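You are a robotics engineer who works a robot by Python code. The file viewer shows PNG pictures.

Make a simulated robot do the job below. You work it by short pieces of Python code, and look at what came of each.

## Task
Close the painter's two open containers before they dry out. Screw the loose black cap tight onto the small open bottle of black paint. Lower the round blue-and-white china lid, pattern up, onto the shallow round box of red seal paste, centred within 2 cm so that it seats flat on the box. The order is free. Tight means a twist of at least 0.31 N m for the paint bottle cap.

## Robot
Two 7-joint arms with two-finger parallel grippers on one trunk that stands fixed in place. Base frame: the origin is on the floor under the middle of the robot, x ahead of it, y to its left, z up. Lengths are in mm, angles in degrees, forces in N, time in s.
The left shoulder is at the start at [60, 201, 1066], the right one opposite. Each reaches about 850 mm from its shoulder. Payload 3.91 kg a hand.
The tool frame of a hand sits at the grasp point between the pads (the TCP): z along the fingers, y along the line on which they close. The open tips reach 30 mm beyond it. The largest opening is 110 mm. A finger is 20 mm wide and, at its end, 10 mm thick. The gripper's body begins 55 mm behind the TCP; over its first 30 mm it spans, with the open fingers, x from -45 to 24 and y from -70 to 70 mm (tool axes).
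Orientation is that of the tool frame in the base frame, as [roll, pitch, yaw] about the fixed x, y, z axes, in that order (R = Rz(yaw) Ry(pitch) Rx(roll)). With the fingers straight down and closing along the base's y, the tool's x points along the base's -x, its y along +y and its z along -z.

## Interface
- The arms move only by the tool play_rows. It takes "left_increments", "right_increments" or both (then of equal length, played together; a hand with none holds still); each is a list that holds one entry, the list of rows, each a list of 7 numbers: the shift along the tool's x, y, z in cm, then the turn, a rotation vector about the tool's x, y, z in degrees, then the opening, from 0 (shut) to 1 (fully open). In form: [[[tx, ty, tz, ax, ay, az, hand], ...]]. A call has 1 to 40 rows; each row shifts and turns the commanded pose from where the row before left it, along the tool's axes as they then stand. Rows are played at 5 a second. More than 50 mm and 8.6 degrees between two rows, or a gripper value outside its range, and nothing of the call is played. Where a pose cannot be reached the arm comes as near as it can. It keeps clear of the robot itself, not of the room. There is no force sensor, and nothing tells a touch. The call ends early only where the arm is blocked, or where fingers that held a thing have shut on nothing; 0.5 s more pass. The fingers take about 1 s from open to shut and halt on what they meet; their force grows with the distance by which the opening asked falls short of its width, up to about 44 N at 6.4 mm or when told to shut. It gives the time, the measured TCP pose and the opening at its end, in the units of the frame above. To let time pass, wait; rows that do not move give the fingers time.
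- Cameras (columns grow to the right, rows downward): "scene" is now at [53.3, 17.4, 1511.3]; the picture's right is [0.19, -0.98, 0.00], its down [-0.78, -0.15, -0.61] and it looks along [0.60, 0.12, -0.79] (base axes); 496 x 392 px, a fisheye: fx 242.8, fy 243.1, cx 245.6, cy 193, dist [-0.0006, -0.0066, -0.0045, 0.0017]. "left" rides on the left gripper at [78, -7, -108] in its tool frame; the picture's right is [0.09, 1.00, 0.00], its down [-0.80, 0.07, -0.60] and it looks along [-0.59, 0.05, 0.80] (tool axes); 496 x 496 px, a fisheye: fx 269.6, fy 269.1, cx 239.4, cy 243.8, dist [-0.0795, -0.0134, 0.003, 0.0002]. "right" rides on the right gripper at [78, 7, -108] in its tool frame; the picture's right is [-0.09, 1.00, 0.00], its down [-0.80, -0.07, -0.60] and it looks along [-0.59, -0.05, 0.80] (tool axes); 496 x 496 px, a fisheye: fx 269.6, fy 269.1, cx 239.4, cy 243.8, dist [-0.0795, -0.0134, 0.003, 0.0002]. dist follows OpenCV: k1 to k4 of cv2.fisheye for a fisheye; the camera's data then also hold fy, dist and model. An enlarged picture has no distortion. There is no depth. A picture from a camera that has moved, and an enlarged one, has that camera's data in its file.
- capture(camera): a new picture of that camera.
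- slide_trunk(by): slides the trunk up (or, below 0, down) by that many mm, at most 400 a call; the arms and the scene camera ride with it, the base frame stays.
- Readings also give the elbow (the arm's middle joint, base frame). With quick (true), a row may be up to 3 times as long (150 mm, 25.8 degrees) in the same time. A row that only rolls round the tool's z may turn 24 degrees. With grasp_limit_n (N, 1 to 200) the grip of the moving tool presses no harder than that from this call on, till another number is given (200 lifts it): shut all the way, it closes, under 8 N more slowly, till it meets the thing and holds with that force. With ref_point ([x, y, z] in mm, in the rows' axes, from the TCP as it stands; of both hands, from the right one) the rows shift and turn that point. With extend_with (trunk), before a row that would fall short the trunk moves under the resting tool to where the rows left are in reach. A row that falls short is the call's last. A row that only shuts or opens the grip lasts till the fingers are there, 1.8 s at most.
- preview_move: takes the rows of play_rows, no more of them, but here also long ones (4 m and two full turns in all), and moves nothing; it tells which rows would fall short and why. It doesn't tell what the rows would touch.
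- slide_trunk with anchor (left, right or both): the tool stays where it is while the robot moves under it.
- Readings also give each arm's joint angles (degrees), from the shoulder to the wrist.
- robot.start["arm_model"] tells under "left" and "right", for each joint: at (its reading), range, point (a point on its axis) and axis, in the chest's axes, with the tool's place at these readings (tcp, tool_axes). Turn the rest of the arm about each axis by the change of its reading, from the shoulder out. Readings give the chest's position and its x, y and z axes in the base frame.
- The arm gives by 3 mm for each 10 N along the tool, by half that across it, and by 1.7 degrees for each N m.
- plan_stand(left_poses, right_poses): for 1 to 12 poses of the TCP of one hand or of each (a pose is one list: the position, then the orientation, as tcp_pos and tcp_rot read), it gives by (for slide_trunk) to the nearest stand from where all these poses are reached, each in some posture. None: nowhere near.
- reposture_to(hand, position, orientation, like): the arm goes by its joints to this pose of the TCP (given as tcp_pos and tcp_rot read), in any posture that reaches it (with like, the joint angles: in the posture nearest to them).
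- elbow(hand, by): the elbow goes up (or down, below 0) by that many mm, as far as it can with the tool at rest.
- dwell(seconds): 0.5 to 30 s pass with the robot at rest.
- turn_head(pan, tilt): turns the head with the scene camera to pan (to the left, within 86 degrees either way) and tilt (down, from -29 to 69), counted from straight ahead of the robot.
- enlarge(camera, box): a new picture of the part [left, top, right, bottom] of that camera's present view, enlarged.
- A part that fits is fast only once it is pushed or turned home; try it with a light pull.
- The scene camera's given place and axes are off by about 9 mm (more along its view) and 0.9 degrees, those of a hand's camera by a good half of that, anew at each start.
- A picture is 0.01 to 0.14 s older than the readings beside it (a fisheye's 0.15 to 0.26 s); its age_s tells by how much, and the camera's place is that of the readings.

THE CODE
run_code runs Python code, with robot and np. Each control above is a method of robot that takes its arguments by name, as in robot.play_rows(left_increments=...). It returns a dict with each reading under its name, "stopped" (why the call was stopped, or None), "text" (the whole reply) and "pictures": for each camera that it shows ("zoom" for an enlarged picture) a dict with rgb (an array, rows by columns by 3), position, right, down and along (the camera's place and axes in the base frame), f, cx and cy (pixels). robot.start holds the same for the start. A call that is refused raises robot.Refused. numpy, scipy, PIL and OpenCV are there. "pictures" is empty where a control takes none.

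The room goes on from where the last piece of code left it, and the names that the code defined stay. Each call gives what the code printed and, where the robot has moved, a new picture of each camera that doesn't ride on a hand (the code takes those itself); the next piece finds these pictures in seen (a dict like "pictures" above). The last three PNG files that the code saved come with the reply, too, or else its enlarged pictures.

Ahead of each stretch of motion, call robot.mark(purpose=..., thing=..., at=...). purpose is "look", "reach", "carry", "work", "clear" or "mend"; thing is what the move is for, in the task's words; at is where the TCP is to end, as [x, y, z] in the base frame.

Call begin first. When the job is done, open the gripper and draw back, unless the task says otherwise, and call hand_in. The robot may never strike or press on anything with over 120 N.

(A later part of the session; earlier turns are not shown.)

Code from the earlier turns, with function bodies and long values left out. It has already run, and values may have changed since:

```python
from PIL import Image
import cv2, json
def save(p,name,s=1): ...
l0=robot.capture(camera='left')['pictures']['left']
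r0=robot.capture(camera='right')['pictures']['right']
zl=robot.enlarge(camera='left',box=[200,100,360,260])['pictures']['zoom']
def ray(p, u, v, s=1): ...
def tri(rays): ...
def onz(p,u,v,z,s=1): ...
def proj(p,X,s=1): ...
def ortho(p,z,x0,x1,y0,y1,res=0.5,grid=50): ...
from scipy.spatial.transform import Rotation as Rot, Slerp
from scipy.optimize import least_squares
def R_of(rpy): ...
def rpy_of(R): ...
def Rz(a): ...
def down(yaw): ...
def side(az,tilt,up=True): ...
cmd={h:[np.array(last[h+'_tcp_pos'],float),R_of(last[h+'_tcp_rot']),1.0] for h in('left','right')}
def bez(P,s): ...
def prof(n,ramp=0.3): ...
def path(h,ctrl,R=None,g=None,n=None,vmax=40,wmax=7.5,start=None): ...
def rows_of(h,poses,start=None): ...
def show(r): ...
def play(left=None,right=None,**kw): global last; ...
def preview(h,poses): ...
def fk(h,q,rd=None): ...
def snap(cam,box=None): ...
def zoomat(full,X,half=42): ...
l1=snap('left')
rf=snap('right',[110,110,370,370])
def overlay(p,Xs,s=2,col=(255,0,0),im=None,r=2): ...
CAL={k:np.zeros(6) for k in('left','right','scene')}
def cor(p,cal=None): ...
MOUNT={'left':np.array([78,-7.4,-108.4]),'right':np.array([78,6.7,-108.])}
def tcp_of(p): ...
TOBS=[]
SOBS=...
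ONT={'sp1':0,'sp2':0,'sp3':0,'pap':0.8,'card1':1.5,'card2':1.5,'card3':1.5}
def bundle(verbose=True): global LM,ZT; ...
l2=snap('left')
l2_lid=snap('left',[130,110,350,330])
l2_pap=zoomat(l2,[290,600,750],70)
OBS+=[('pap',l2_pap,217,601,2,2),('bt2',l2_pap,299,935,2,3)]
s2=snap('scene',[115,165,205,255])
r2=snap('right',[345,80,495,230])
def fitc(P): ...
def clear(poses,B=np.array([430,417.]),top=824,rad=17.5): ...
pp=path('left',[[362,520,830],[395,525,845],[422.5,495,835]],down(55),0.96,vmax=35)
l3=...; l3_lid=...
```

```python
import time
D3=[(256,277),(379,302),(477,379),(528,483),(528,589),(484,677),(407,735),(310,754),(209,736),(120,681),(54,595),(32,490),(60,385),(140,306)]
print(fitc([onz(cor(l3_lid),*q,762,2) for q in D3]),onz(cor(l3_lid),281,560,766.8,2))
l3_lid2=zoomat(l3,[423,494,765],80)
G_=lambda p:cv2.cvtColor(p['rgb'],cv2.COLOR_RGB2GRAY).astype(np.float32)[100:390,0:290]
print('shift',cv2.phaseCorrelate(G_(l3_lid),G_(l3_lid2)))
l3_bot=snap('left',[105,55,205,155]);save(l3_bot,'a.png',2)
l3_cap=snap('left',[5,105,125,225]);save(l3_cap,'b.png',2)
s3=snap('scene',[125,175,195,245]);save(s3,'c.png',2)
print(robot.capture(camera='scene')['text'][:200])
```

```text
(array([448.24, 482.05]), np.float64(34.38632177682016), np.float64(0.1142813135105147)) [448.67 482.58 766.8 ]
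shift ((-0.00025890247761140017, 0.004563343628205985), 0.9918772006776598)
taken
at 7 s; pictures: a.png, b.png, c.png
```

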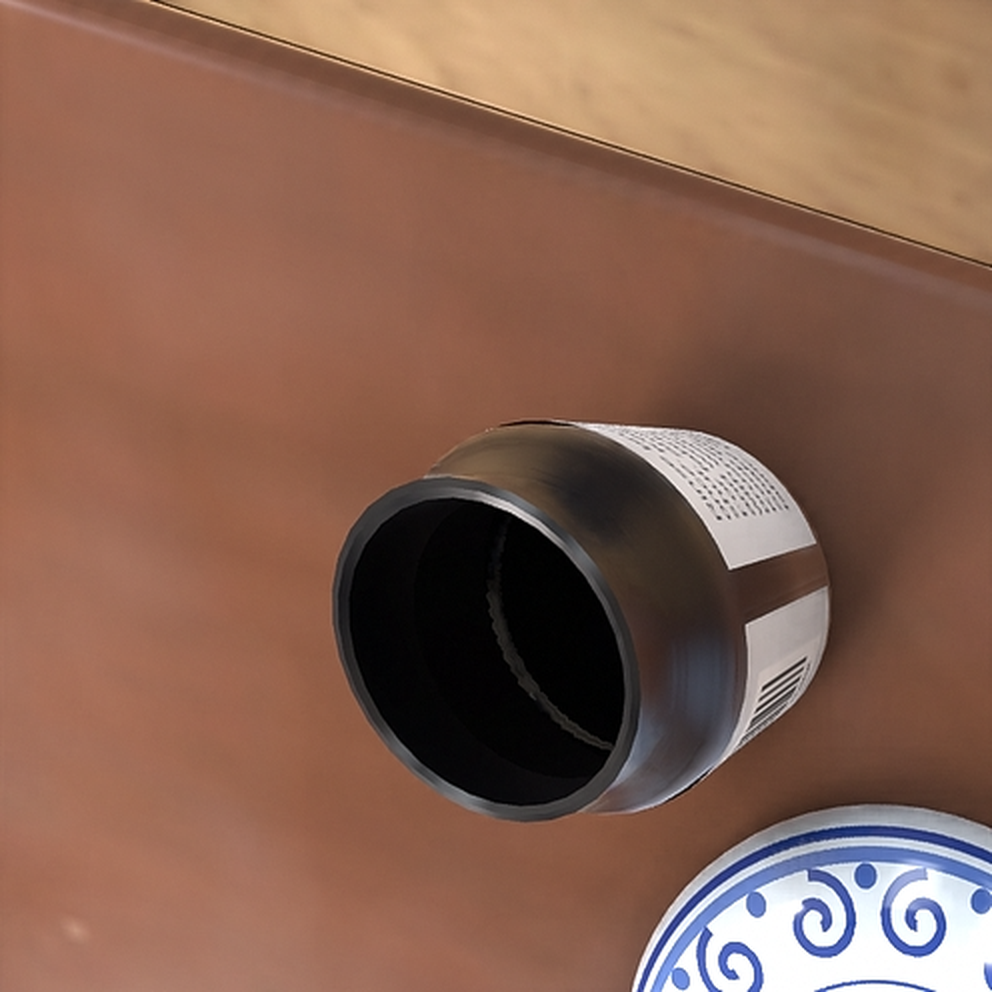

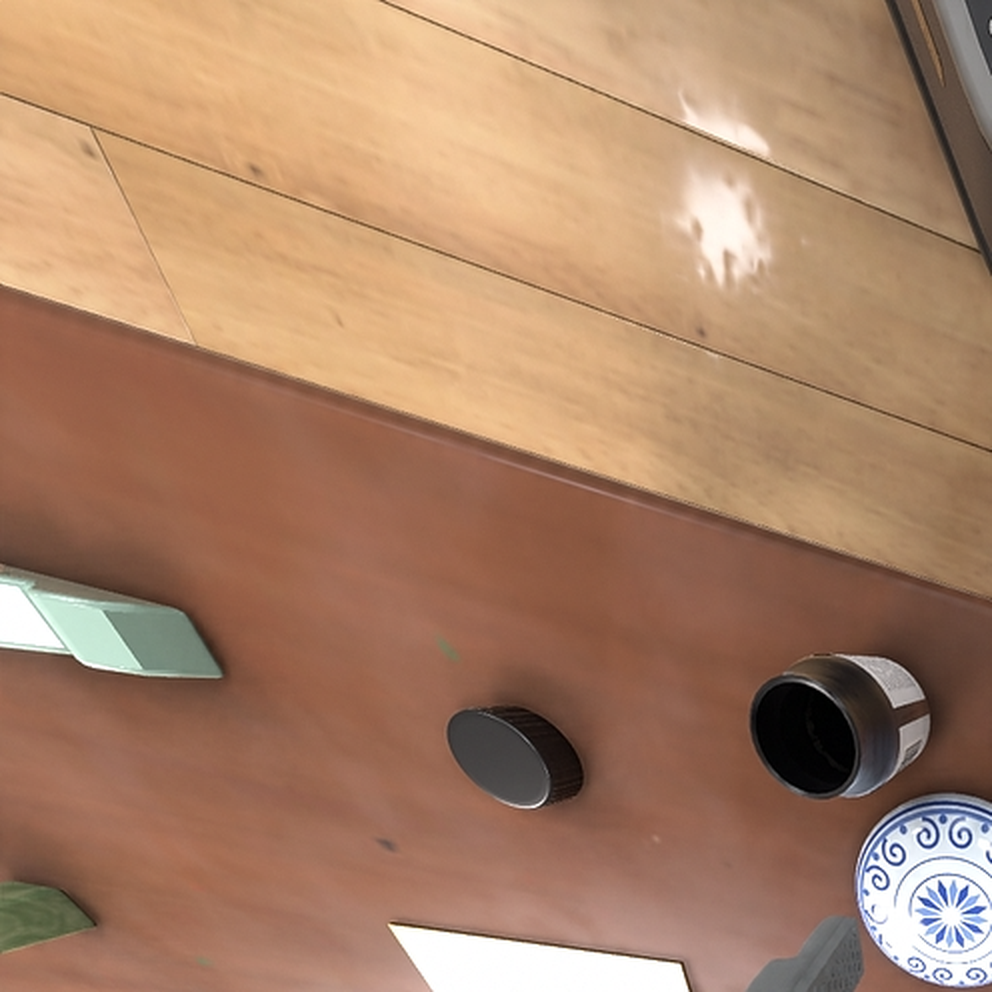

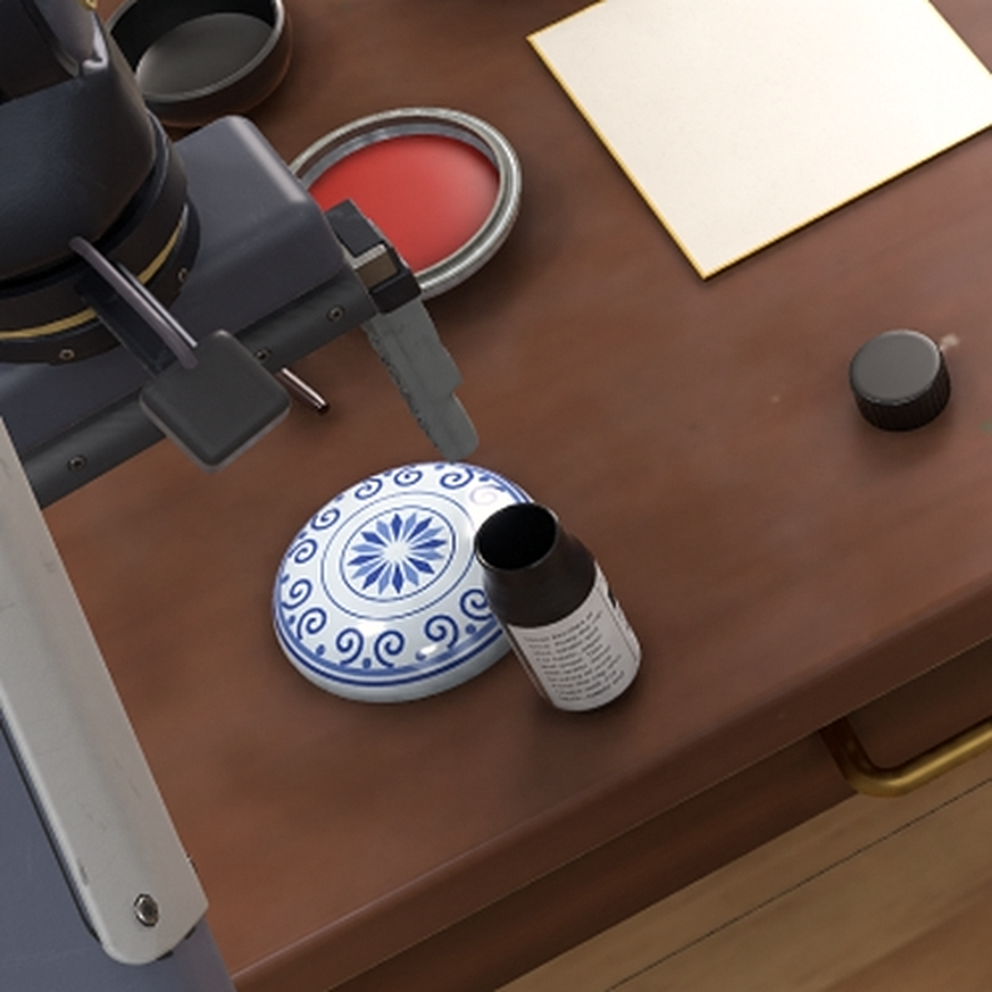

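```python
OBS+=[('sp1',l3_bot,72,929,2,4),('sp2',l3_cap,448,649,2,2),('sp3',l3_cap,385,844,2,2),('card2',l3_cap,387,923,2,2),('card1',l3_cap,686,961,2,2),('captop',l3_cap,499,760,2,2),('brushtip',l3_lid,240,923,2,3),('pap',l3,847,345,2,1.5),('bt2',l3,779,478,2,1.5),('mouth',l3_bot,487,648,2,3)]
bundle()
print(fitc([onz(cor(l3_lid),*q,762,2) for q in D3]),onz(cor(l3_lid),281,560,LM['lidtop'][2],2),onz(cor(s3),398,550,LM['lidtop'][2],2))
M3=[(333,600),(345,545),(380,497),(440,476),(510,492),(570,533),(615,592),(638,660),(636,730),(610,785),(560,817),(500,819),(440,793),(385,742),(348,675)]
print('mouth',fitc([onz(cor(l3_bot),*q,LM['mouth'][2],2) for q in M3]))
pp=path('left',[[447,482.6,828],[448.3,482.2,815],[448.3,482.2,779.5]],down(65),0.95,vmax=22)
print(len(pp),clear(pp),[p[0] for p in pp])
```

```text
big mouth left [-7.02  0.56]
  big captop right [1.65 4.61]
  big card2 left [ 6.04 -0.26]
  big brushtip right [-1.53 -2.32]
  big bt2 left [-1.41 -8.13]
  big sp3 left [3.7  0.94]
  big pap left [0.5  3.71]
  big sp1 left [ 1.77 -6.93]
  big sp2 left [ 0.78 -7.47]
  big sp3 left [-0.52 -7.54]
  big card2 left [-1.01 -6.13]
  big card1 left [-6.9  -0.22]
  big captop left [ 0.62 -4.97]
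  big brushtip left [-10.91   5.23]
  big pap left [-1.96 10.7 ]
  big bt2 left [-5.07  6.42]
  tip right [-10. -55.  30.] [1.69 4.38]
  tip right [-10.  55.  30.] [-1.96  3.87]
{'left': array([ 1.13,  1.1 ,  0.97, -0.75,  0.27,  0.09]), 'right': array([ 3.19,  0.78,  4.87, -0.32,  0.12, -0.1 ]), 'scene': array([-2.97, -3.72,  6.85,  0.48, -0.93, -0.35])} [0.29 0.34 0.52 0.09 0.11 0.14 0.38 0.43 0.52 0.15 0.12 0.1  4.02 4.14 2.83 0.24 0.26 0.2 ] [ 24.71  24.42 -63.33  24.75  44.5  -63.17] table 746.1256241478197 1.1665436480104874 cost 66.64705747112819
box [571.77 544.51 768.27] [2.59 2.5  3.8 ]
brushtip [500.78 537.95 754.43] [1.54 1.61 2.74]
bt2 [323.87 627.02 754.26] [0.87 1.67 2.32]
captop [548.37 361.62 760.87] [1.52 0.79 1.45]
card1 [578.35 443.26 747.63] [1.22 0.96 1.31]
card2 [670.5  365.11 747.5 ] [1.67 1.15 1.25]
card3 [668.54 547.63 747.68] [1.73 1.6  1.31]
dot0 [327.85 514.89 763.85] [0.68 0.47 2.52]
dot1 [359.06 484.39 761.85] [0.74 0.43 1.84]
dot2 [349.83 551.33 764.73] [0.94 0.82 2.83]
lidtop [362.99 519.45 766.51] [0.59 0.48 1.21]
mouth [429.7  415.99 825.21] [0.61 0.37 1.27]
pap [262.82 577.73 747.01] [0.55 0.67 1.26]
sp1 [538.27 402.26 746.22] [1.11 0.76 1.26]
sp2 [541.35 330.98 746.15] [1.17 0.78 1.18]
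sp3 [632.15 348.51 745.99] [1.46 1.   1.21]
(array([447.97, 482.14]), np.float64(34.41987648960089), np.float64(0.11954719392347338)) [448.52 482.73 766.51] [449.39 482.84 766.51]
mouth (array([430.33, 416.61]), np.float64(11.538007425186345), np.float64(0.059178408566394405))
4 [38, 47, 35, 27] [array([433.62, 489.39, 830.53]), array([445.78, 483.37, 814.33]), array([448.17, 482.25, 792.76]), array([448.3, 482.2, 779.5])]
at 7 s; pictures: none, as the robot has not moved
```

```python
ST={}
def skey(p): return (p['cam'],)+tuple(np.round(p['position'],1))
def cor(p,cal=None,st=None):
    v=(cal or CAL)[p['cam']]+(ST if st is None else st).get(skey(p),0)
    M=np.array([p['right'],p['down'],p['along']]).T
    q=dict(p);q['position']=np.array(p['position'])+M@v[:3]
    N=M@Rot.from_rotvec(np.radians(v[3:])).as_matrix()
    q['right'],q['down'],q['along']=N.T
    return q
def bundle(sp=0.7,sa=0.12):
    global LM,ZT
    names=sorted({o[0] for o in OBS});keys=sorted({skey(o[1]) for o in OBS});nk=len(keys)*6
    X0=[tri([ray(o[1],o[2],o[3],o[4]) for o in OBS if o[0]==n])[0] for n in names]
    x0=np.r_[CAL['left'],CAL['right'],CAL['scene'],[24,24,-63,24,44,-63],748,np.zeros(nk),np.ravel(X0)]
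    def res(x,det=False):
        cal={'left':x[:6],'right':x[6:12],'scene':x[12:18]};X=dict(zip(names,x[25+nk:].reshape(-1,3)))
        st=dict(zip(keys,x[25:25+nk].reshape(-1,6)))
        cache={}
        def C(p,f=True):
            if (id(p),f) not in cache: cache[id(p),f]=cor(p,cal,st if f else {})
            return cache[id(p),f]
        r=[x[:6]/[3,3,3.5,.35,.35,.35],x[6:12]/[3,3,3.5,.35,.35,.35],x[12:18]/[5,5,8,.6,.6,.6],(x[25:25+nk].reshape(-1,6)/([sp]*3+[sa]*3)).ravel()]
        for n,p,u,v,s,sg in OBS:
            e=proj(C(p),X[n],s)[0]-[u,v]
            sg2=np.hypot(sg,0.15*p['f']*s/np.linalg.norm(X[n]-p['position']))
            r.append(e/sg2)
            if det and np.abs(e/sg2).max()>1.8: print('  big',n,p['cam'],e)
        for t,p,u,v,s,sg in TOBS:
            e=proj(C(p,False),tcp_of(p)+p['R']@t,s)[0]-[u,v];r.append(e/sg/1.5)
            if det and np.abs(e/sg).max()>1.8: print('  tip',p['cam'],t,e)
        for i,sgn,p,u,v in SOBS:
            t=x[18+3*i:21+3*i]*[1,sgn,1];e=proj(C(p,False),tcp_of(p)+p['R']@t,2)[0]-[u,v];r.append(e/2)
        r.append([(X[n][2]-x[24]-d)/0.6 for n,d in ONT.items() if n in X])
        return np.concatenate(r)
    so=least_squares(res,x0,loss='soft_l1',f_scale=2);x=so.x;res(x,True)
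    sd=np.sqrt(np.diag(np.linalg.inv(so.jac.T@so.jac)))
    CAL.update({'left':x[:6],'right':x[6:12],'scene':x[12:18]});LM=dict(zip(names,x[25+nk:].reshape(-1,3)));ZT=x[24]
    ST.clear();ST.update(zip(keys,x[25:25+nk].reshape(-1,6)))
    print(CAL,x[18:24],'table',ZT,sd[24],'cost',so.cost)
    for k in keys: print(k[0],np.array(k[1:]),ST[k])
    for n,s_ in zip(names,sd[25+nk:].reshape(-1,3)): print(n,LM[n],s_)
bundle()
print(fitc([onz(cor(l3_lid),*q,762,2) for q in D3]),onz(cor(l3_lid),281,560,LM['lidtop'][2],2),onz(cor(s3),398,550,LM['lidtop'][2],2))
print('mouth',fitc([onz(cor(l3_bot),*q,LM['mouth'][2],2) for q in M3]))
```

```text
big mouth left [-4.16  0.33]
  big captop right [1.87 3.73]
  big card1 left [-4.7   1.87]
  tip right [-10. -55.  30.] [2.16 3.75]
{'left': array([ 1.58,  1.94,  1.36, -0.47,  0.01,  0.11]), 'right': array([ 3.28,  1.45,  5.06, -0.11,  0.04, -0.16]), 'scene': array([-5.82, -3.87,  5.79,  0.33, -0.67, -0.18])} [ 24.62  24.18 -63.76  24.56  44.15 -63.52] table 746.788675774835 1.280503372686208 cost 48.934302781862904
left [ 277.3  373.  1216.6] [-0.21  0.15  0.21 -0.05  0.15 -0.18]
left [278.7 505.2 960.8] [-0.06 -0.74  0.05  0.07 -0.   -0.04]
left [284.8 512.2 889.9] [-0.01  0.05 -0.18 -0.    0.01 -0.  ]
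left [382.8 427.  944.7] [ 0.15  0.25  0.04 -0.05 -0.28  1.06]
right [ 361.    78.7 1186.5] [-0.03  0.31 -0.02  0.   -0.02  0.02]
right [ 361.4   78.8 1186.8] [-0.01  0.02 -0.   -0.01 -0.    0.  ]
scene [  53.3   17.4 1511.3] [-0.1  -0.07  0.04  0.01 -0.02 -0.01]
box [570.96 543.2  767.51] [2.49 2.42 3.63]
brushtip [499.8  536.3  754.74] [1.28 1.35 2.12]
bt2 [323.99 626.1  754.88] [0.8  1.39 1.76]
captop [546.45 360.15 761.34] [1.25 0.86 1.44]
card1 [576.49 441.33 748.17] [1.25 1.05 1.38]
card2 [667.91 362.12 748.41] [1.71 1.18 1.38]
card3 [666.7  544.63 748.36] [1.71 1.66 1.41]
dot0 [327.48 514.37 761.22] [0.77 0.71 2.48]
dot1 [358.7  483.57 759.87] [0.83 0.64 1.98]
dot2 [349.48 550.88 762.64] [0.99 1.02 2.76]
lidtop [362.17 518.71 766.24] [0.69 0.69 1.24]
mouth [429.31 416.   824.3 ] [0.68 0.59 1.26]
pap [262.64 577.18 747.5 ] [0.71 0.88 1.33]
sp1 [536.55 400.63 746.85] [1.13 0.85 1.34]
sp2 [539.68 329.7  746.66] [1.22 0.88 1.32]
sp3 [629.91 346.3  746.87] [1.54 1.07 1.35]
(array([448.08, 481.74]), np.float64(34.35906046544617), np.float64(0.1135845431414991)) [448.79 482.41 766.24] [448.57 481.4  766.24]
mouth (array([429.87, 416.61]), np.float64(11.621967682795185), np.float64(0.0571488265957238))
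at 7 s; pictures: none, as the robot has not moved
```

```python
robot.mark(purpose='reach',thing='china lid',at=[448.4,482,779.5])
pp=path('left',[[447,482.6,828],[448.6,482.1,815],[448.6,482.1,778.3]],down(62),0.95,vmax=18)
play(left=pp)
l4=snap('left');l4_lid=snap('left',[130,110,350,330]);save(l4_lid,'b.png',2)
print(tcp_of(l4),proj(cor(l4_lid),[448.4,482,766.2],2))
```

```text
t 7.9 stopped None chest [2.7, 1.0, 1066.9]
left [448.3, 480.2, 780.3] [-179.9, -0.1, -118.3] w 106.1 err [-0.3 -1.9  2. ] [-0.14 -0.04 -0.3 ] q [20.4, 50.4, -26.1, 84.1, 6.3, 36.5, 21.4]
right [439.1, 72.5, 1078.8] [-179.9, -0.1, -179.8] w 110.0 err [ 0.1 -0.3  0.4] [-0.1 -0.   0. ] q [-49.1, 42.1, -13.1, 75.4, -7.1, 76.0, 40.7]
[447.34 481.73 781.35] [[478.62 529.01]]
at 8 s; pictures: scene, b.png
```

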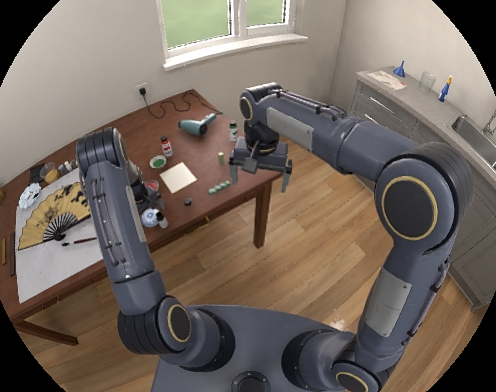

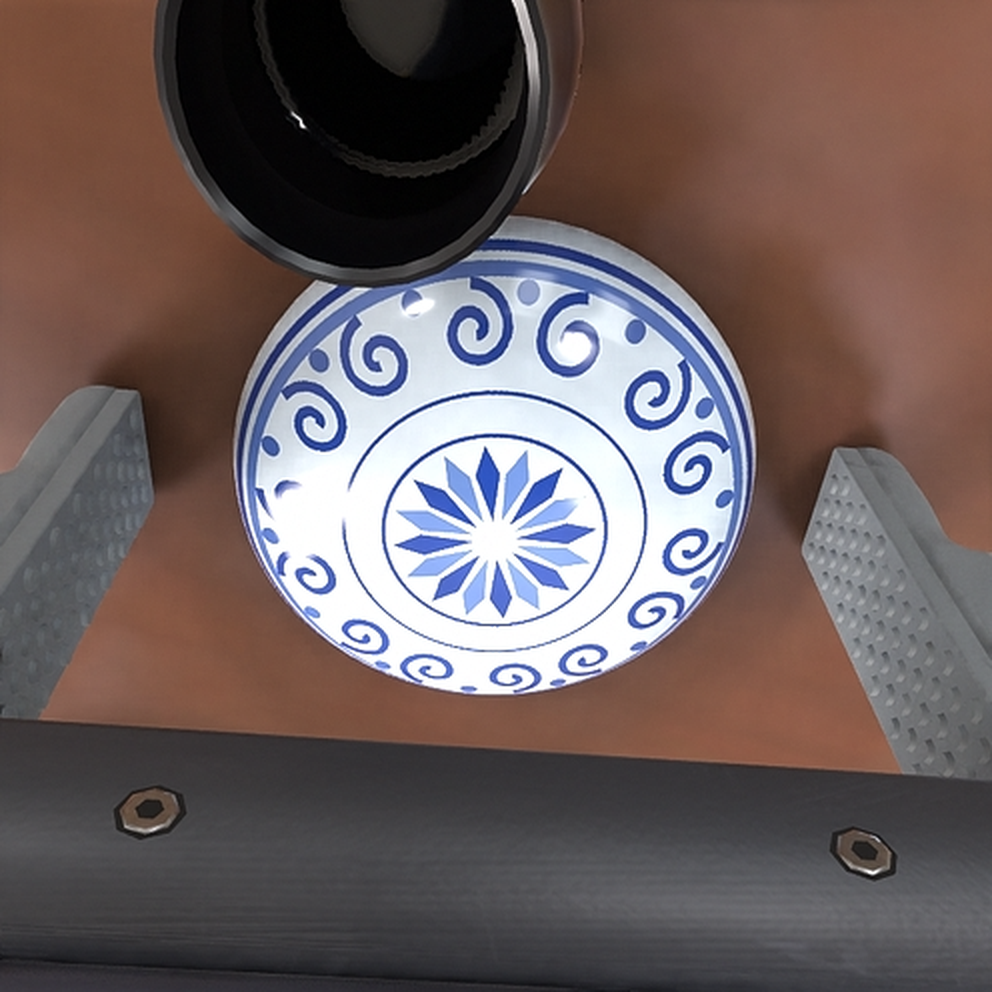

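```python
RM={'left':np.array([l1['R'].T@l1[k] for k in('right','down','along')]).T,'right':np.array([r0['R'].T@r0[k] for k in('right','down','along')]).T}
# mirror-symmetric mean mount
Mi=np.diag([1,-1,1.]);Mc=np.diag([-1,1,1.])
allm=[p['R'].T@np.array([p['right'],p['down'],p['along']]).T for p in(l0,l1,l3)]+[Mi@p['R'].T@np.array([p['right'],p['down'],p['along']]).T@Mc for p in(r0,rf)]
RM['left']=Rot.from_matrix(allm).mean().as_matrix();RM['right']=Mi@RM['left']@Mc
print(RM['left'].T*100)
def intool(p):
    q=dict(p);q['position']=MOUNT[p['cam']].astype(float);q['right'],q['down'],q['along']=RM[p['cam']].T
    return cor(q,None,{})
def pose_of(p):
    R=np.array([p['right'],p['down'],p['along']]).T@RM[p['cam']].T
    return p['position']-R@MOUNT[p['cam']],R
def lidfit(p,D,idx,C,r=34.4,h=5.0,x0=None):
    def res(x):
        R=Rot.from_rotvec(x[3:6]).as_matrix();a=np.array(idx)*2*np.pi/14
        P=np.r_[np.c_[r*np.cos(a),r*np.sin(a),0*a],[[0,0,-h]]]@R.T+x[:3]
        return (proj(p,P,2)-np.array(list(D)+[C])).ravel()
    so=least_squares(res,x0 if x0 is not None else [0,0,20,0,0,0.1]);R=Rot.from_rotvec(so.x[3:]).as_matrix()
    return so.x[:3],np.degrees(R[:2,2]),np.sqrt(np.mean(so.fun**2))
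D4=[(528,292),(636,331),(705,406),(725,498),(699,583),(638,647),(558,683),(469,689),(383,665),(312,612),(269,446),(318,360)]
for h_ in(4.5,5,5.5,6):
  for p,D,I,C in((l4_lid,D4,list(range(10))+[11,12],(494,541)),(l3_lid,D3,range(14),(281,560))):
    X,t,e=lidfit(intool(p),D,I,C,h=h_);P,R=pose_of(p);print(h_,X,t,round(e,2),P+R@X,P,rpy_of(R))
```

```text
[[  8.71  99.62   0.08]
 [-80.08   7.05 -59.48]
 [-59.26   5.12  80.39]]
4.5 [-1.25  1.27 19.51] [0.2  0.15] 1.52 [446.58 483.59 761.89] [447.13 481.91 781.41] [ 179.97   -0.07 -118.29]
4.5 [ -4.43 -29.05  74.58] [-0.08  0.08] 1.23 [448.33 481.89 761.83] [421.78 495.01 836.33] [-179.83    0.03 -125.  ]
5 [-1.26  1.27 19.57] [0.14 0.16] 1.2 [446.59 483.6  761.83] [447.13 481.91 781.41] [ 179.97   -0.07 -118.29]
5 [ -4.44 -29.05  74.64] [-0.13  0.05] 0.99 [448.34 481.9  761.78] [421.78 495.01 836.33] [-179.83    0.03 -125.  ]
5.5 [-1.27  1.28 19.64] [0.07 0.18] 0.91 [446.59 483.61 761.77] [447.13 481.91 781.41] [ 179.97   -0.07 -118.29]
5.5 [ -4.46 -29.06  74.71] [-0.2   0.02] 0.79 [448.35 481.9  761.71] [421.78 495.01 836.33] [-179.83    0.03 -125.  ]
6 [-1.29  1.28 19.72] [-0.01  0.21] 0.66 [446.6  483.63 761.69] [447.13 481.91 781.41] [ 179.97   -0.07 -118.29]
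6 [ -4.47 -29.06  74.79] [-0.28 -0.01] 0.63 [448.36 481.91 761.63] [421.78 495.01 836.33] [-179.83    0.03 -125.  ]
at 8 s; pictures: none, as the robot has not moved
```

```python
p,R,g_=cmd['left'];q=p+R@[-1.2,1.2,2.3]
play(left=[[q,R,0.85],[q,R,0.0]],grasp_limit_n=20)
l5_lid=snap('left',[130,110,350,330]);save(l5_lid,'b.png',2)
print(pose_of(l5_lid)[0])
```

```text
t 9.8 stopped None chest [2.3, 0.7, 1066.9]
left [447.7, 482.8, 779.7] [-180.0, 0.0, -118.0] w 80.6 err [-0.4  -0.92  3.7 ] [-0. -0.  0.] q [20.5, 50.5, -26.2, 84.0, 6.4, 36.5, 21.6]
right [439.1, 72.5, 1078.7] [-179.9, -0.1, -179.8] w 110.0 err [ 0.1 -0.3  0.3] [-0.1 -0.   0. ] q [-49.1, 42.2, -13.1, 75.2, -7.1, 76.1, 40.7]
[447.75 482.42 781.04]
at 10 s; pictures: scene, b.png
```

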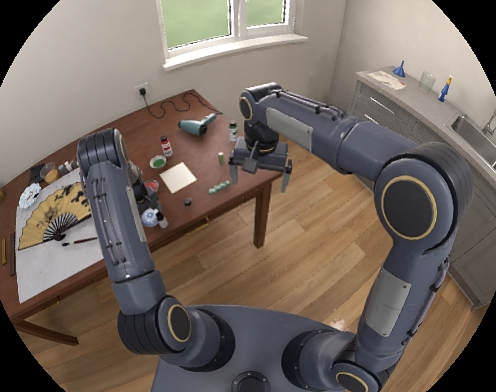

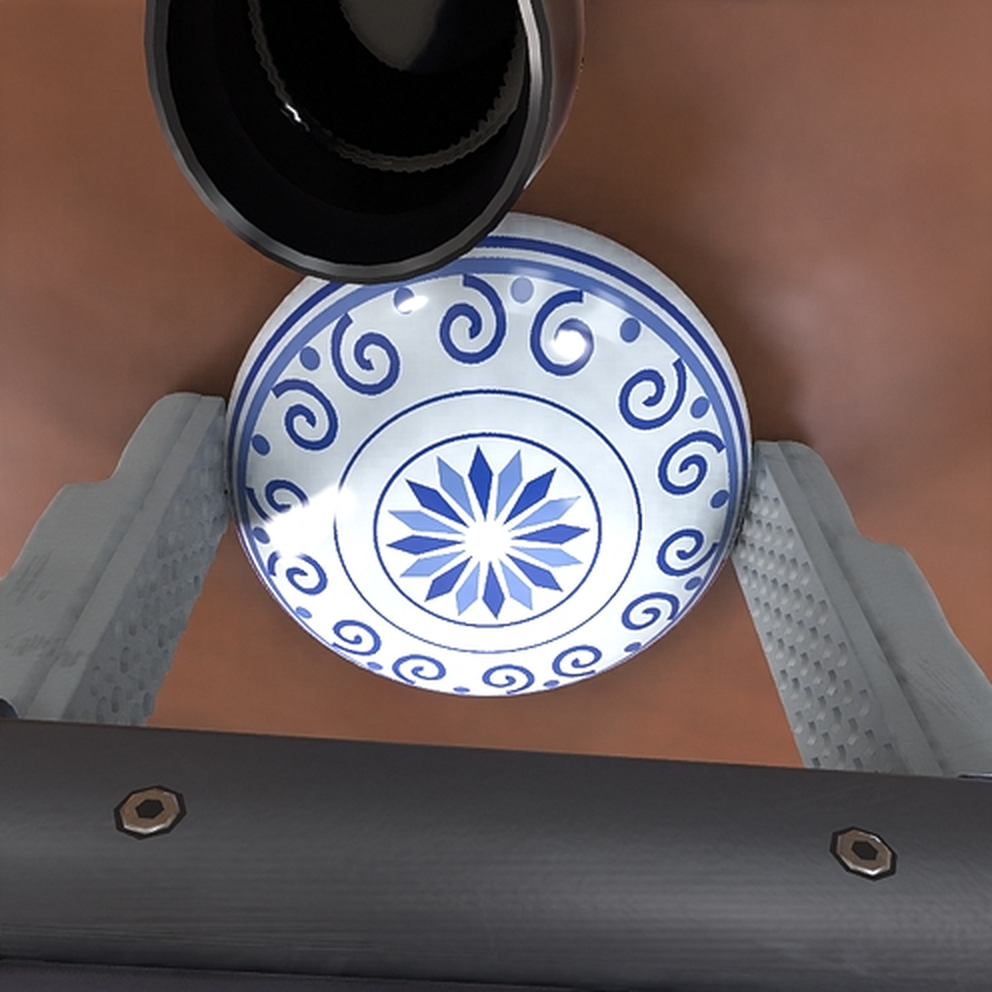

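```python
robot.mark(purpose='carry',thing='china lid',at=[570,542,799])
play(left=path('left',[[448,484,850],[480,500,865],[570,542,850]],down(85),0.0,vmax=32))
l6=snap('left');l6_lid=snap('left',[130,90,350,310]);save(l6_lid,'a.png',2)
print(pose_of(l6_lid)[0])
s6=snap('scene',[115,150,195,230]);save(s6,'b.png',2)
r6=snap('right',[390,160,475,245]);save(r6,'c.png',2)
```

```text
t 11.9 stopped None chest [3.2, 1.4, 1066.8]
left [570.6, 540.9, 851.7] [179.9, -0.2, -95.1] w 80.5 err [ 0.6 -1.1  1.7] [-0.19  0.12 -0.1 ] q [22.2, 63.0, -31.2, 40.0, 12.0, 69.0, 47.1]
right [439.3, 72.8, 1078.8] [-179.9, -0.1, -179.8] w 110.0 err [0.3 0.  0.4] [-0.1 -0.   0. ] q [-49.1, 42.0, -13.1, 75.5, -7.1, 76.0, 40.8]
[569.57 540.61 851.03]
at 12 s; pictures: scene, a.png, b.png, c.png
```

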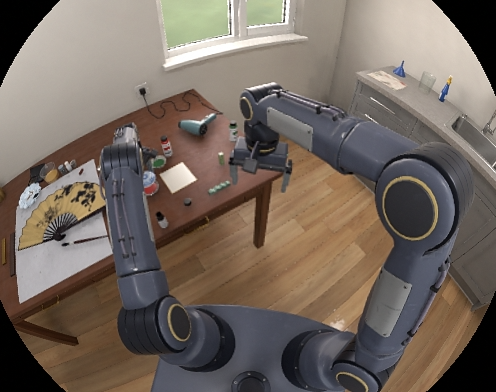

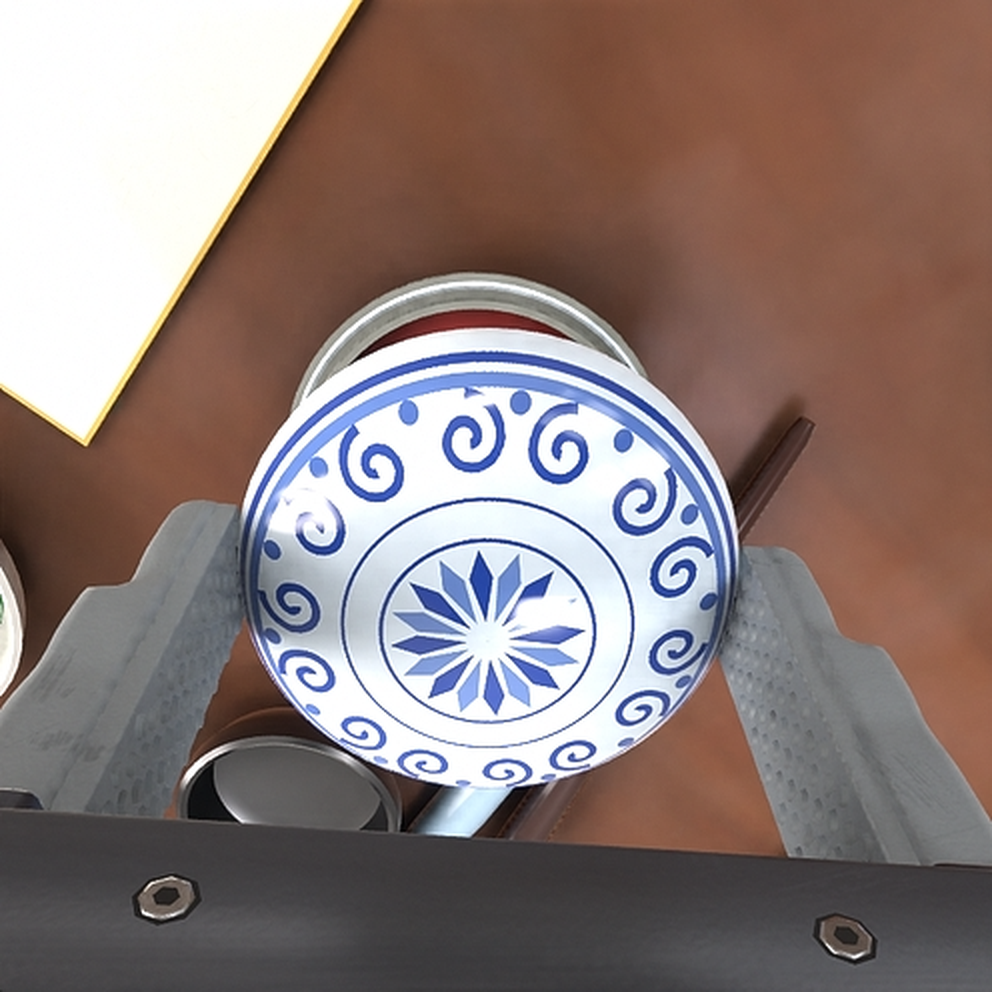

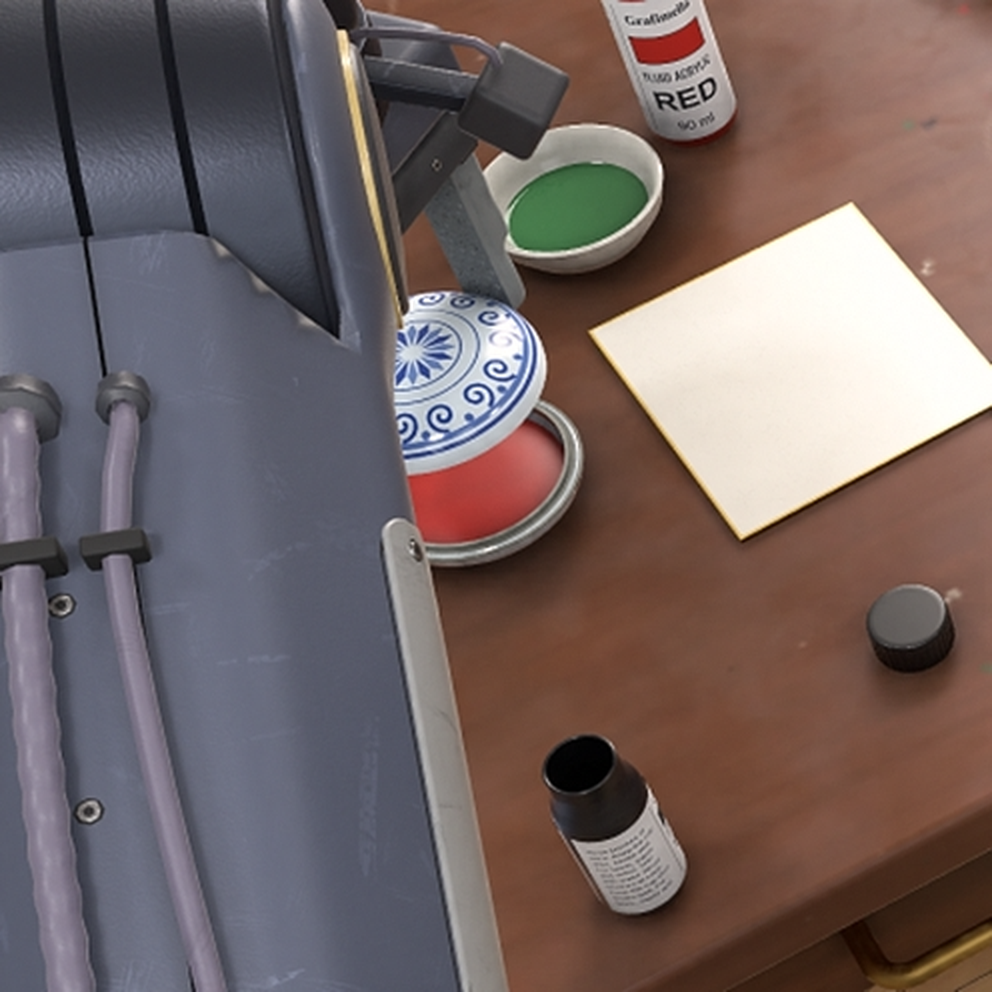

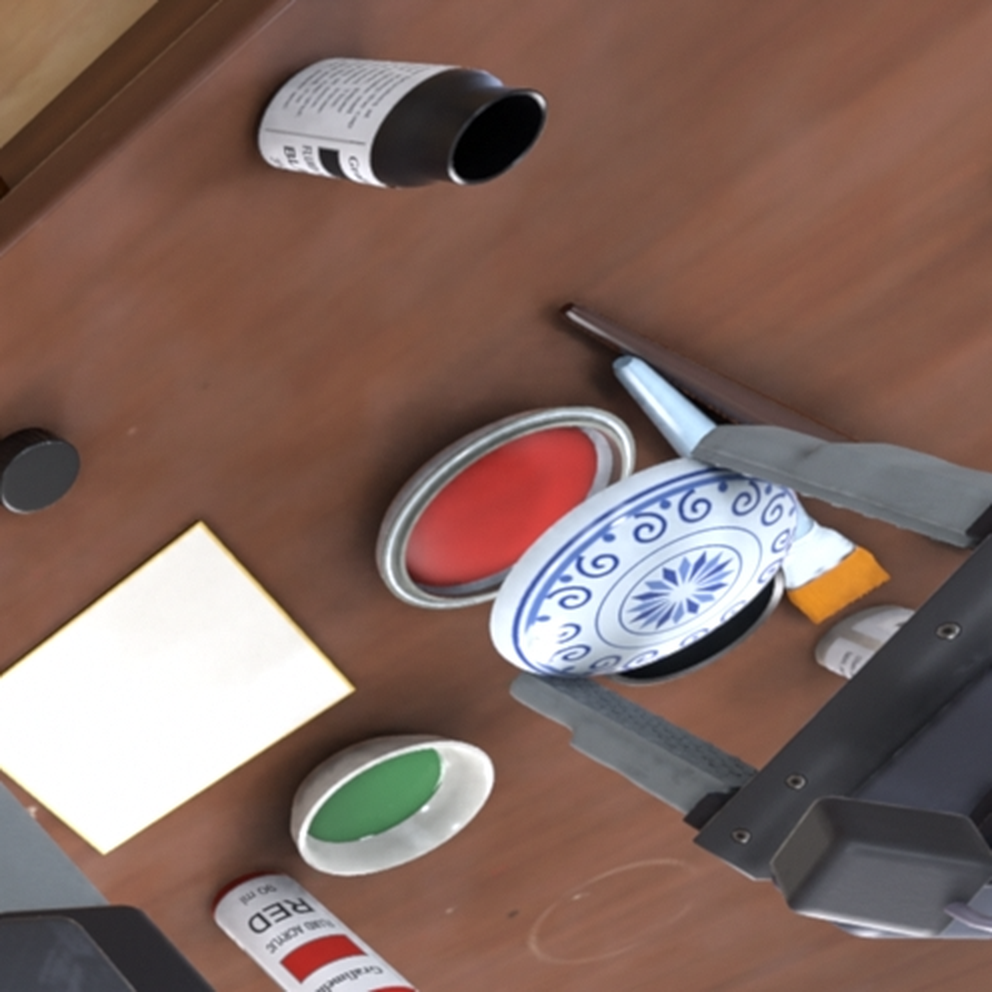

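```python
from scipy.ndimage import map_coordinates, gaussian_filter1d
OBS+=[('card3',l6_lid,87,443,2,2),('brushtip',l6_lid,807,423,2,3),('card1',r6,201,521,2,2),('card3',r6,355,690,2,2),('brushtip',r6,567,311,2,2),('sp1',r6,132,431,2,2),('mouth',r6,497,136,2,2),('card4',r6,105,854,2,2),('card4',s2,774,24,2,1.5)]
ONT['card4']=1.5
bundle(sa=0.2)
def circ(c,r,a): 
    a=np.radians(a);return np.c_[c[0]+r*np.cos(a),c[1]+r*np.sin(a),np.full(len(a),c[2])]
def edges(p,c,r,angs,dr=4,f=lambda im:im[...,2]/(im[...,0]+10),sign=-1,pc=None):
    F=f(p['rgb'].astype(float));pc=pc or cor(p);out=[]
    rr=np.linspace(r-dr,r+dr,81)
    for a in angs:
        P=np.c_[c[0]+rr*np.cos(np.radians(a)),c[1]+rr*np.sin(np.radians(a)),np.full(81,c[2])]
        uv=proj(pc,P);v=map_coordinates(F,uv.T[::-1],order=3)
        d=gaussian_filter1d(v,2,order=1);i=np.argmax(sign*d if sign else abs(d));out.append((uv[i]+0.5)*2-0.5)
    return np.array(out)
def marks(p,uv,name=None,im=None,col=(0,255,0)):
    if im is None: im=np.array(Image.fromarray(p['rgb']).resize((p['rgb'].shape[1]*2,p['rgb'].shape[0]*2),Image.LANCZOS))
    for u,v in uv: cv2.circle(im,(int(round(u*8)),int(round(v*8))),12,col,-1,cv2.LINE_AA,3)
    if name: Image.fromarray(im).save(name)
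    return im
B0=[570.5,542.5,767]
E={'l6':(l6_lid,edges(l6_lid,B0,40.5,np.arange(200,331,6))),'zl':(zl,edges(zl,B0,40.5,np.arange(160,410,8))),'s2':(s2,edges(s2,B0,40.5,np.arange(0,360,8))),'r6':(r6,edges(r6,B0,40.5,np.arange(120,370,8)))}
for z in(763,766,769,772):
    print(z,[(k,)+tuple(np.round(x,2) for x in fitc([onz(cor(p),*q,z,2) for q in e])) for k,(p,e) in E.items()])
marks(*E['l6'],'a.png')
D6=[(521,402),(624,440),(690,513),(708,601),(683,681),(626,742),(549,777),(463,783),(381,761),(314,709),(273,636),(272,549),(318,466),(408,411)]
print(lidfit(intool(l6_lid),D6,range(14),(487,639),h=6.5))
```

```text
big mouth left [-3.67  0.06]
  big captop right [2.2  3.52]
  big card1 left [-4.58  2.14]
  tip right [-10. -55.  30.] [2.32 3.68]
  tip right [-10.  55.  30.] [-1.16  3.63]
{'left': array([ 1.58,  2.48,  1.18, -0.25, -0.02,  0.1 ]), 'right': array([ 3.42,  1.91,  5.  ,  0.06, -0.  , -0.18]), 'scene': array([-6.08, -5.34,  6.69,  0.18, -0.67, -0.14])} [ 24.05  24.36 -63.65  24.02  44.46 -63.43] table 747.1260921431946 1.1817541045502091 cost 44.134399520647776
left [ 277.3  373.  1216.6] [-0.32  0.16  0.23 -0.11  0.18 -0.14]
left [278.7 505.2 960.8] [ 0.03 -0.7   0.1   0.17 -0.   -0.03]
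left [284.8 512.2 889.9] [-0.   -0.15 -0.38  0.05  0.05 -0.02]
left [382.8 427.  944.7] [ 0.84  0.04  0.09 -0.11 -0.3   1.27]
left [570.5 462.5 959.6] [-0.62 -0.18 -0.49  0.1  -0.23 -0.12]
right [ 361.    78.7 1186.5] [ 0.07  0.24  0.06  0.01 -0.02  0.03]
right [ 361.4   78.8 1186.8] [ 0.03 -0.02 -0.03  0.02  0.03 -0.  ]
right [ 361.4   78.8 1186.9] [ 0.14  0.17  0.12  0.01 -0.05  0.01]
scene [  53.3   17.4 1511.3] [-0.08 -0.07  0.06 -0.01 -0.03 -0.02]
scene [  53.8   18.  1511.3] [-0.02 -0.02 -0.01  0.03 -0.03  0.  ]
box [570.11 543.06 766.91] [2.43 2.37 3.59]
brushtip [499.85 537.02 753.17] [0.82 0.9  1.29]
bt2 [323.37 626.2  754.95] [0.78 1.41 1.72]
captop [545.12 359.89 761.48] [1.14 0.79 1.39]
card1 [575.   440.92 748.49] [1.03 0.93 1.27]
card2 [665.9  361.68 748.74] [1.5  1.05 1.29]
card3 [663.85 543.18 748.82] [1.22 1.19 1.32]
card4 [755.4  464.59 748.63] [2.09 1.9  1.33]
dot0 [326.62 514.27 761.74] [0.75 0.74 2.48]
dot1 [357.82 483.49 760.12] [0.81 0.68 2.  ]
dot2 [348.56 550.67 763.2 ] [0.97 1.06 2.79]
lidtop [361.37 518.61 766.35] [0.67 0.71 1.21]
mouth [428.64 416.04 823.81] [0.61 0.57 1.08]
pap [261.89 577.23 747.83] [0.73 0.91 1.24]
sp1 [535.15 400.31 747.11] [0.93 0.76 1.21]
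sp2 [538.21 329.5  746.99] [1.09 0.82 1.24]
sp3 [628.1  345.95 747.2 ] [1.37 0.97 1.27]
763 [('l6', array([573.53, 545.79]), np.float64(41.68), np.float64(0.27)), ('zl', array([574.05, 545.2 ]), np.float64(42.26), np.float64(1.11)), ('s2', array([573.29, 545.  ]), np.float64(41.7), np.float64(1.83)), ('r6', array([573.46, 545.82]), np.float64(42.46), np.float64(1.29))]
766 [('l6', array([573.47, 544.56]), np.float64(41.04), np.float64(0.27)), ('zl', array([572.11, 544.07]), np.float64(41.99), np.float64(1.1)), ('s2', array([571.23, 542.91]), np.float64(41.53), np.float64(1.82)), ('r6', array([571.98, 542.52]), np.float64(42.16), np.float64(1.28))]
769 [('l6', array([573.4 , 543.33]), np.float64(40.41), np.float64(0.26)), ('zl', array([570.17, 542.94]), np.float64(41.71), np.float64(1.09)), ('s2', array([569.17, 540.82]), np.float64(41.36), np.float64(1.81)), ('r6', array([570.51, 539.21]), np.float64(41.85), np.float64(1.27))]
772 [('l6', array([573.34, 542.1 ]), np.float64(39.78), np.float64(0.26)), ('zl', array([568.23, 541.82]), np.float64(41.43), np.float64(1.08)), ('s2', array([567.11, 538.73]), np.float64(41.19), np.float64(1.81)), ('r6', array([569.03, 535.91]), np.float64(41.55), np.float64(1.26))]
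(array([-0.63,  0.14, 18.8 ]), array([-0.1 , -0.03]), np.float64(0.5870063083003544))
at 12 s; pictures: a.png
```

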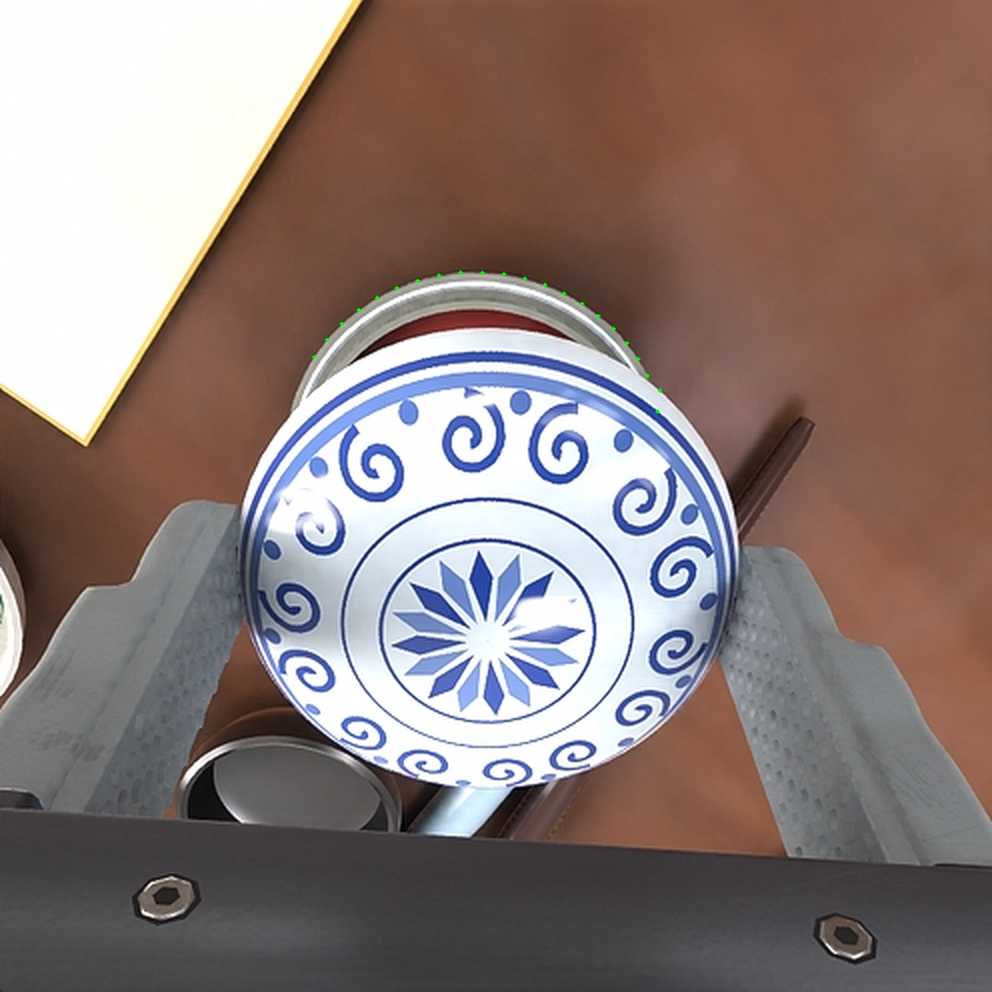

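```python
B0=[573,544.5,765]
E={'l6':(l6_lid,edges(l6_lid,B0,41,np.arange(212,335,4),dr=2.5)),'zl':(zl,edges(zl,B0,41,np.arange(160,410,8),dr=2.5)),'s2':(s2,edges(s2,B0,41.5,np.arange(0,360,8),dr=2.5)),'r6':(r6,edges(r6,B0,41.5,np.arange(120,370,8),dr=2.5))}
for z in(763,766,769):
    print(z,[(k,)+tuple(np.round(x,2) for x in fitc([onz(cor(p),*q,z,2) for q in e])) for k,(p,e) in E.items()])
for z in(80,83,86,89): print(z,fitc([onz(intool(l6_lid),*q,z,2) for q in E['l6'][1]]))
it=intool(l6_lid)
im=marks(l6_lid,proj(it,circ([-0.63,0.14,30],40.6,np.arange(-100,101,5)),2))
marks(l6_lid,proj(it,np.array([[x,y,30] for x in(-10,10) for y in(-40.25,40.25)]),2),'a.png',im,(255,0,0))
print(pose_of(l6_lid),cmd['left'][0])
```

```text
763 [('l6', array([573.54, 545.89]), np.float64(41.76), np.float64(0.04)), ('zl', array([574.28, 545.22]), np.float64(42.42), np.float64(0.43)), ('s2', array([574.77, 546.25]), np.float64(42.77), np.float64(0.86)), ('r6', array([574.08, 546.93]), np.float64(42.35), np.float64(1.12))]
766 [('l6', array([573.48, 544.66]), np.float64(41.12), np.float64(0.04)), ('zl', array([572.34, 544.1 ]), np.float64(42.14), np.float64(0.43)), ('s2', array([572.7 , 544.16]), np.float64(42.59), np.float64(0.85)), ('r6', array([572.6 , 543.62]), np.float64(42.04), np.float64(1.11))]
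769 [('l6', array([573.42, 543.43]), np.float64(40.49), np.float64(0.04)), ('zl', array([570.39, 542.97]), np.float64(41.86), np.float64(0.43)), ('s2', array([570.64, 542.07]), np.float64(42.42), np.float64(0.85)), ('r6', array([571.12, 540.3 ]), np.float64(41.74), np.float64(1.1))]
80 (array([-3.  , -2.35]), np.float64(39.988697090022455), np.float64(0.04273917070239017))
83 (array([-4.25, -2.3 ]), np.float64(40.62368666162167), np.float64(0.0434178356669839))
86 (array([-5.5 , -2.24]), np.float64(41.25867623322073), np.float64(0.04409650063158117))
89 (array([-6.74, -2.19]), np.float64(41.893665804819825), np.float64(0.04477516559617416))
(array([569.57, 540.61, 851.03]), array([[-0.09, -1.  , -0.  ],
       [-1.  ,  0.09, -0.  ],
       [ 0.  ,  0.  , -1.  ]])) [570. 542. 850.]
at 12 s; pictures: a.png
```

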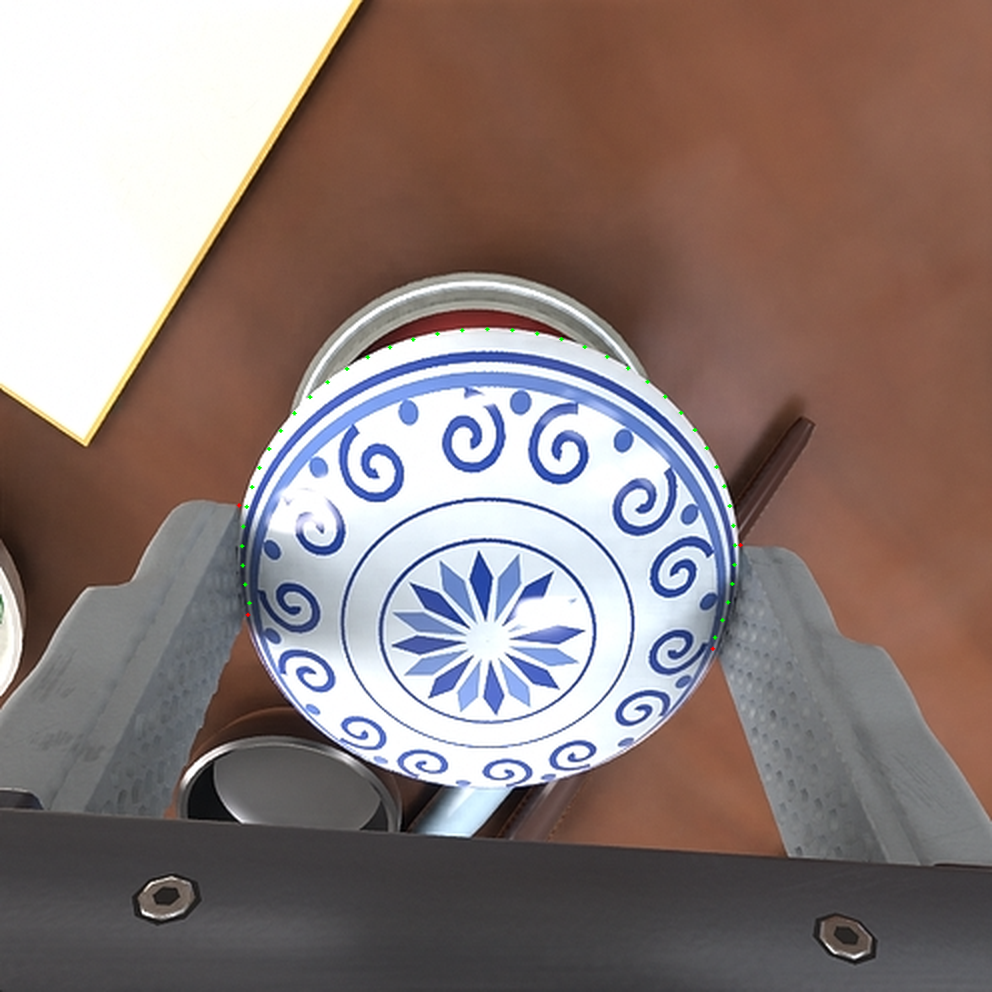

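```python
p,R,g_=cmd['left']
robot.mark(purpose='carry',thing='china lid',at=[572.5,545,796])
play(left=path('left',[p+R@[-4.4,-2.4,20],p+R@[-4.4,-2.4,44]],vmax=16))
l7=snap('left',[130,90,350,310]);it=intool(l7)
save(l7,'a.png',2)
print(pose_of(l7)[0])
s7=snap('scene',[128,165,172,209]);save(s7,'b.png',2)
r7=snap('right',[405,165,465,225]);save(r7,'c.png',2)
```

```text
t 13.2 stopped None chest [3.1, 1.4, 1066.8]
left [573.5, 546.0, 808.1] [180.0, -0.1, -95.2] w 80.5 err [ 0.73 -0.17  2.1 ] [-0.1   0.01 -0.2 ] q [24.8, 68.1, -30.3, 36.7, 12.6, 66.5, 46.8]
right [439.3, 72.7, 1078.7] [-179.9, -0.1, -179.8] w 110.0 err [ 0.3 -0.1  0.3] [-0.1 -0.   0. ] q [-49.1, 42.0, -13.1, 75.5, -7.1, 76.0, 40.8]
[571.82 545.37 808.01]
at 13 s; pictures: scene, a.png, b.png, c.png
```

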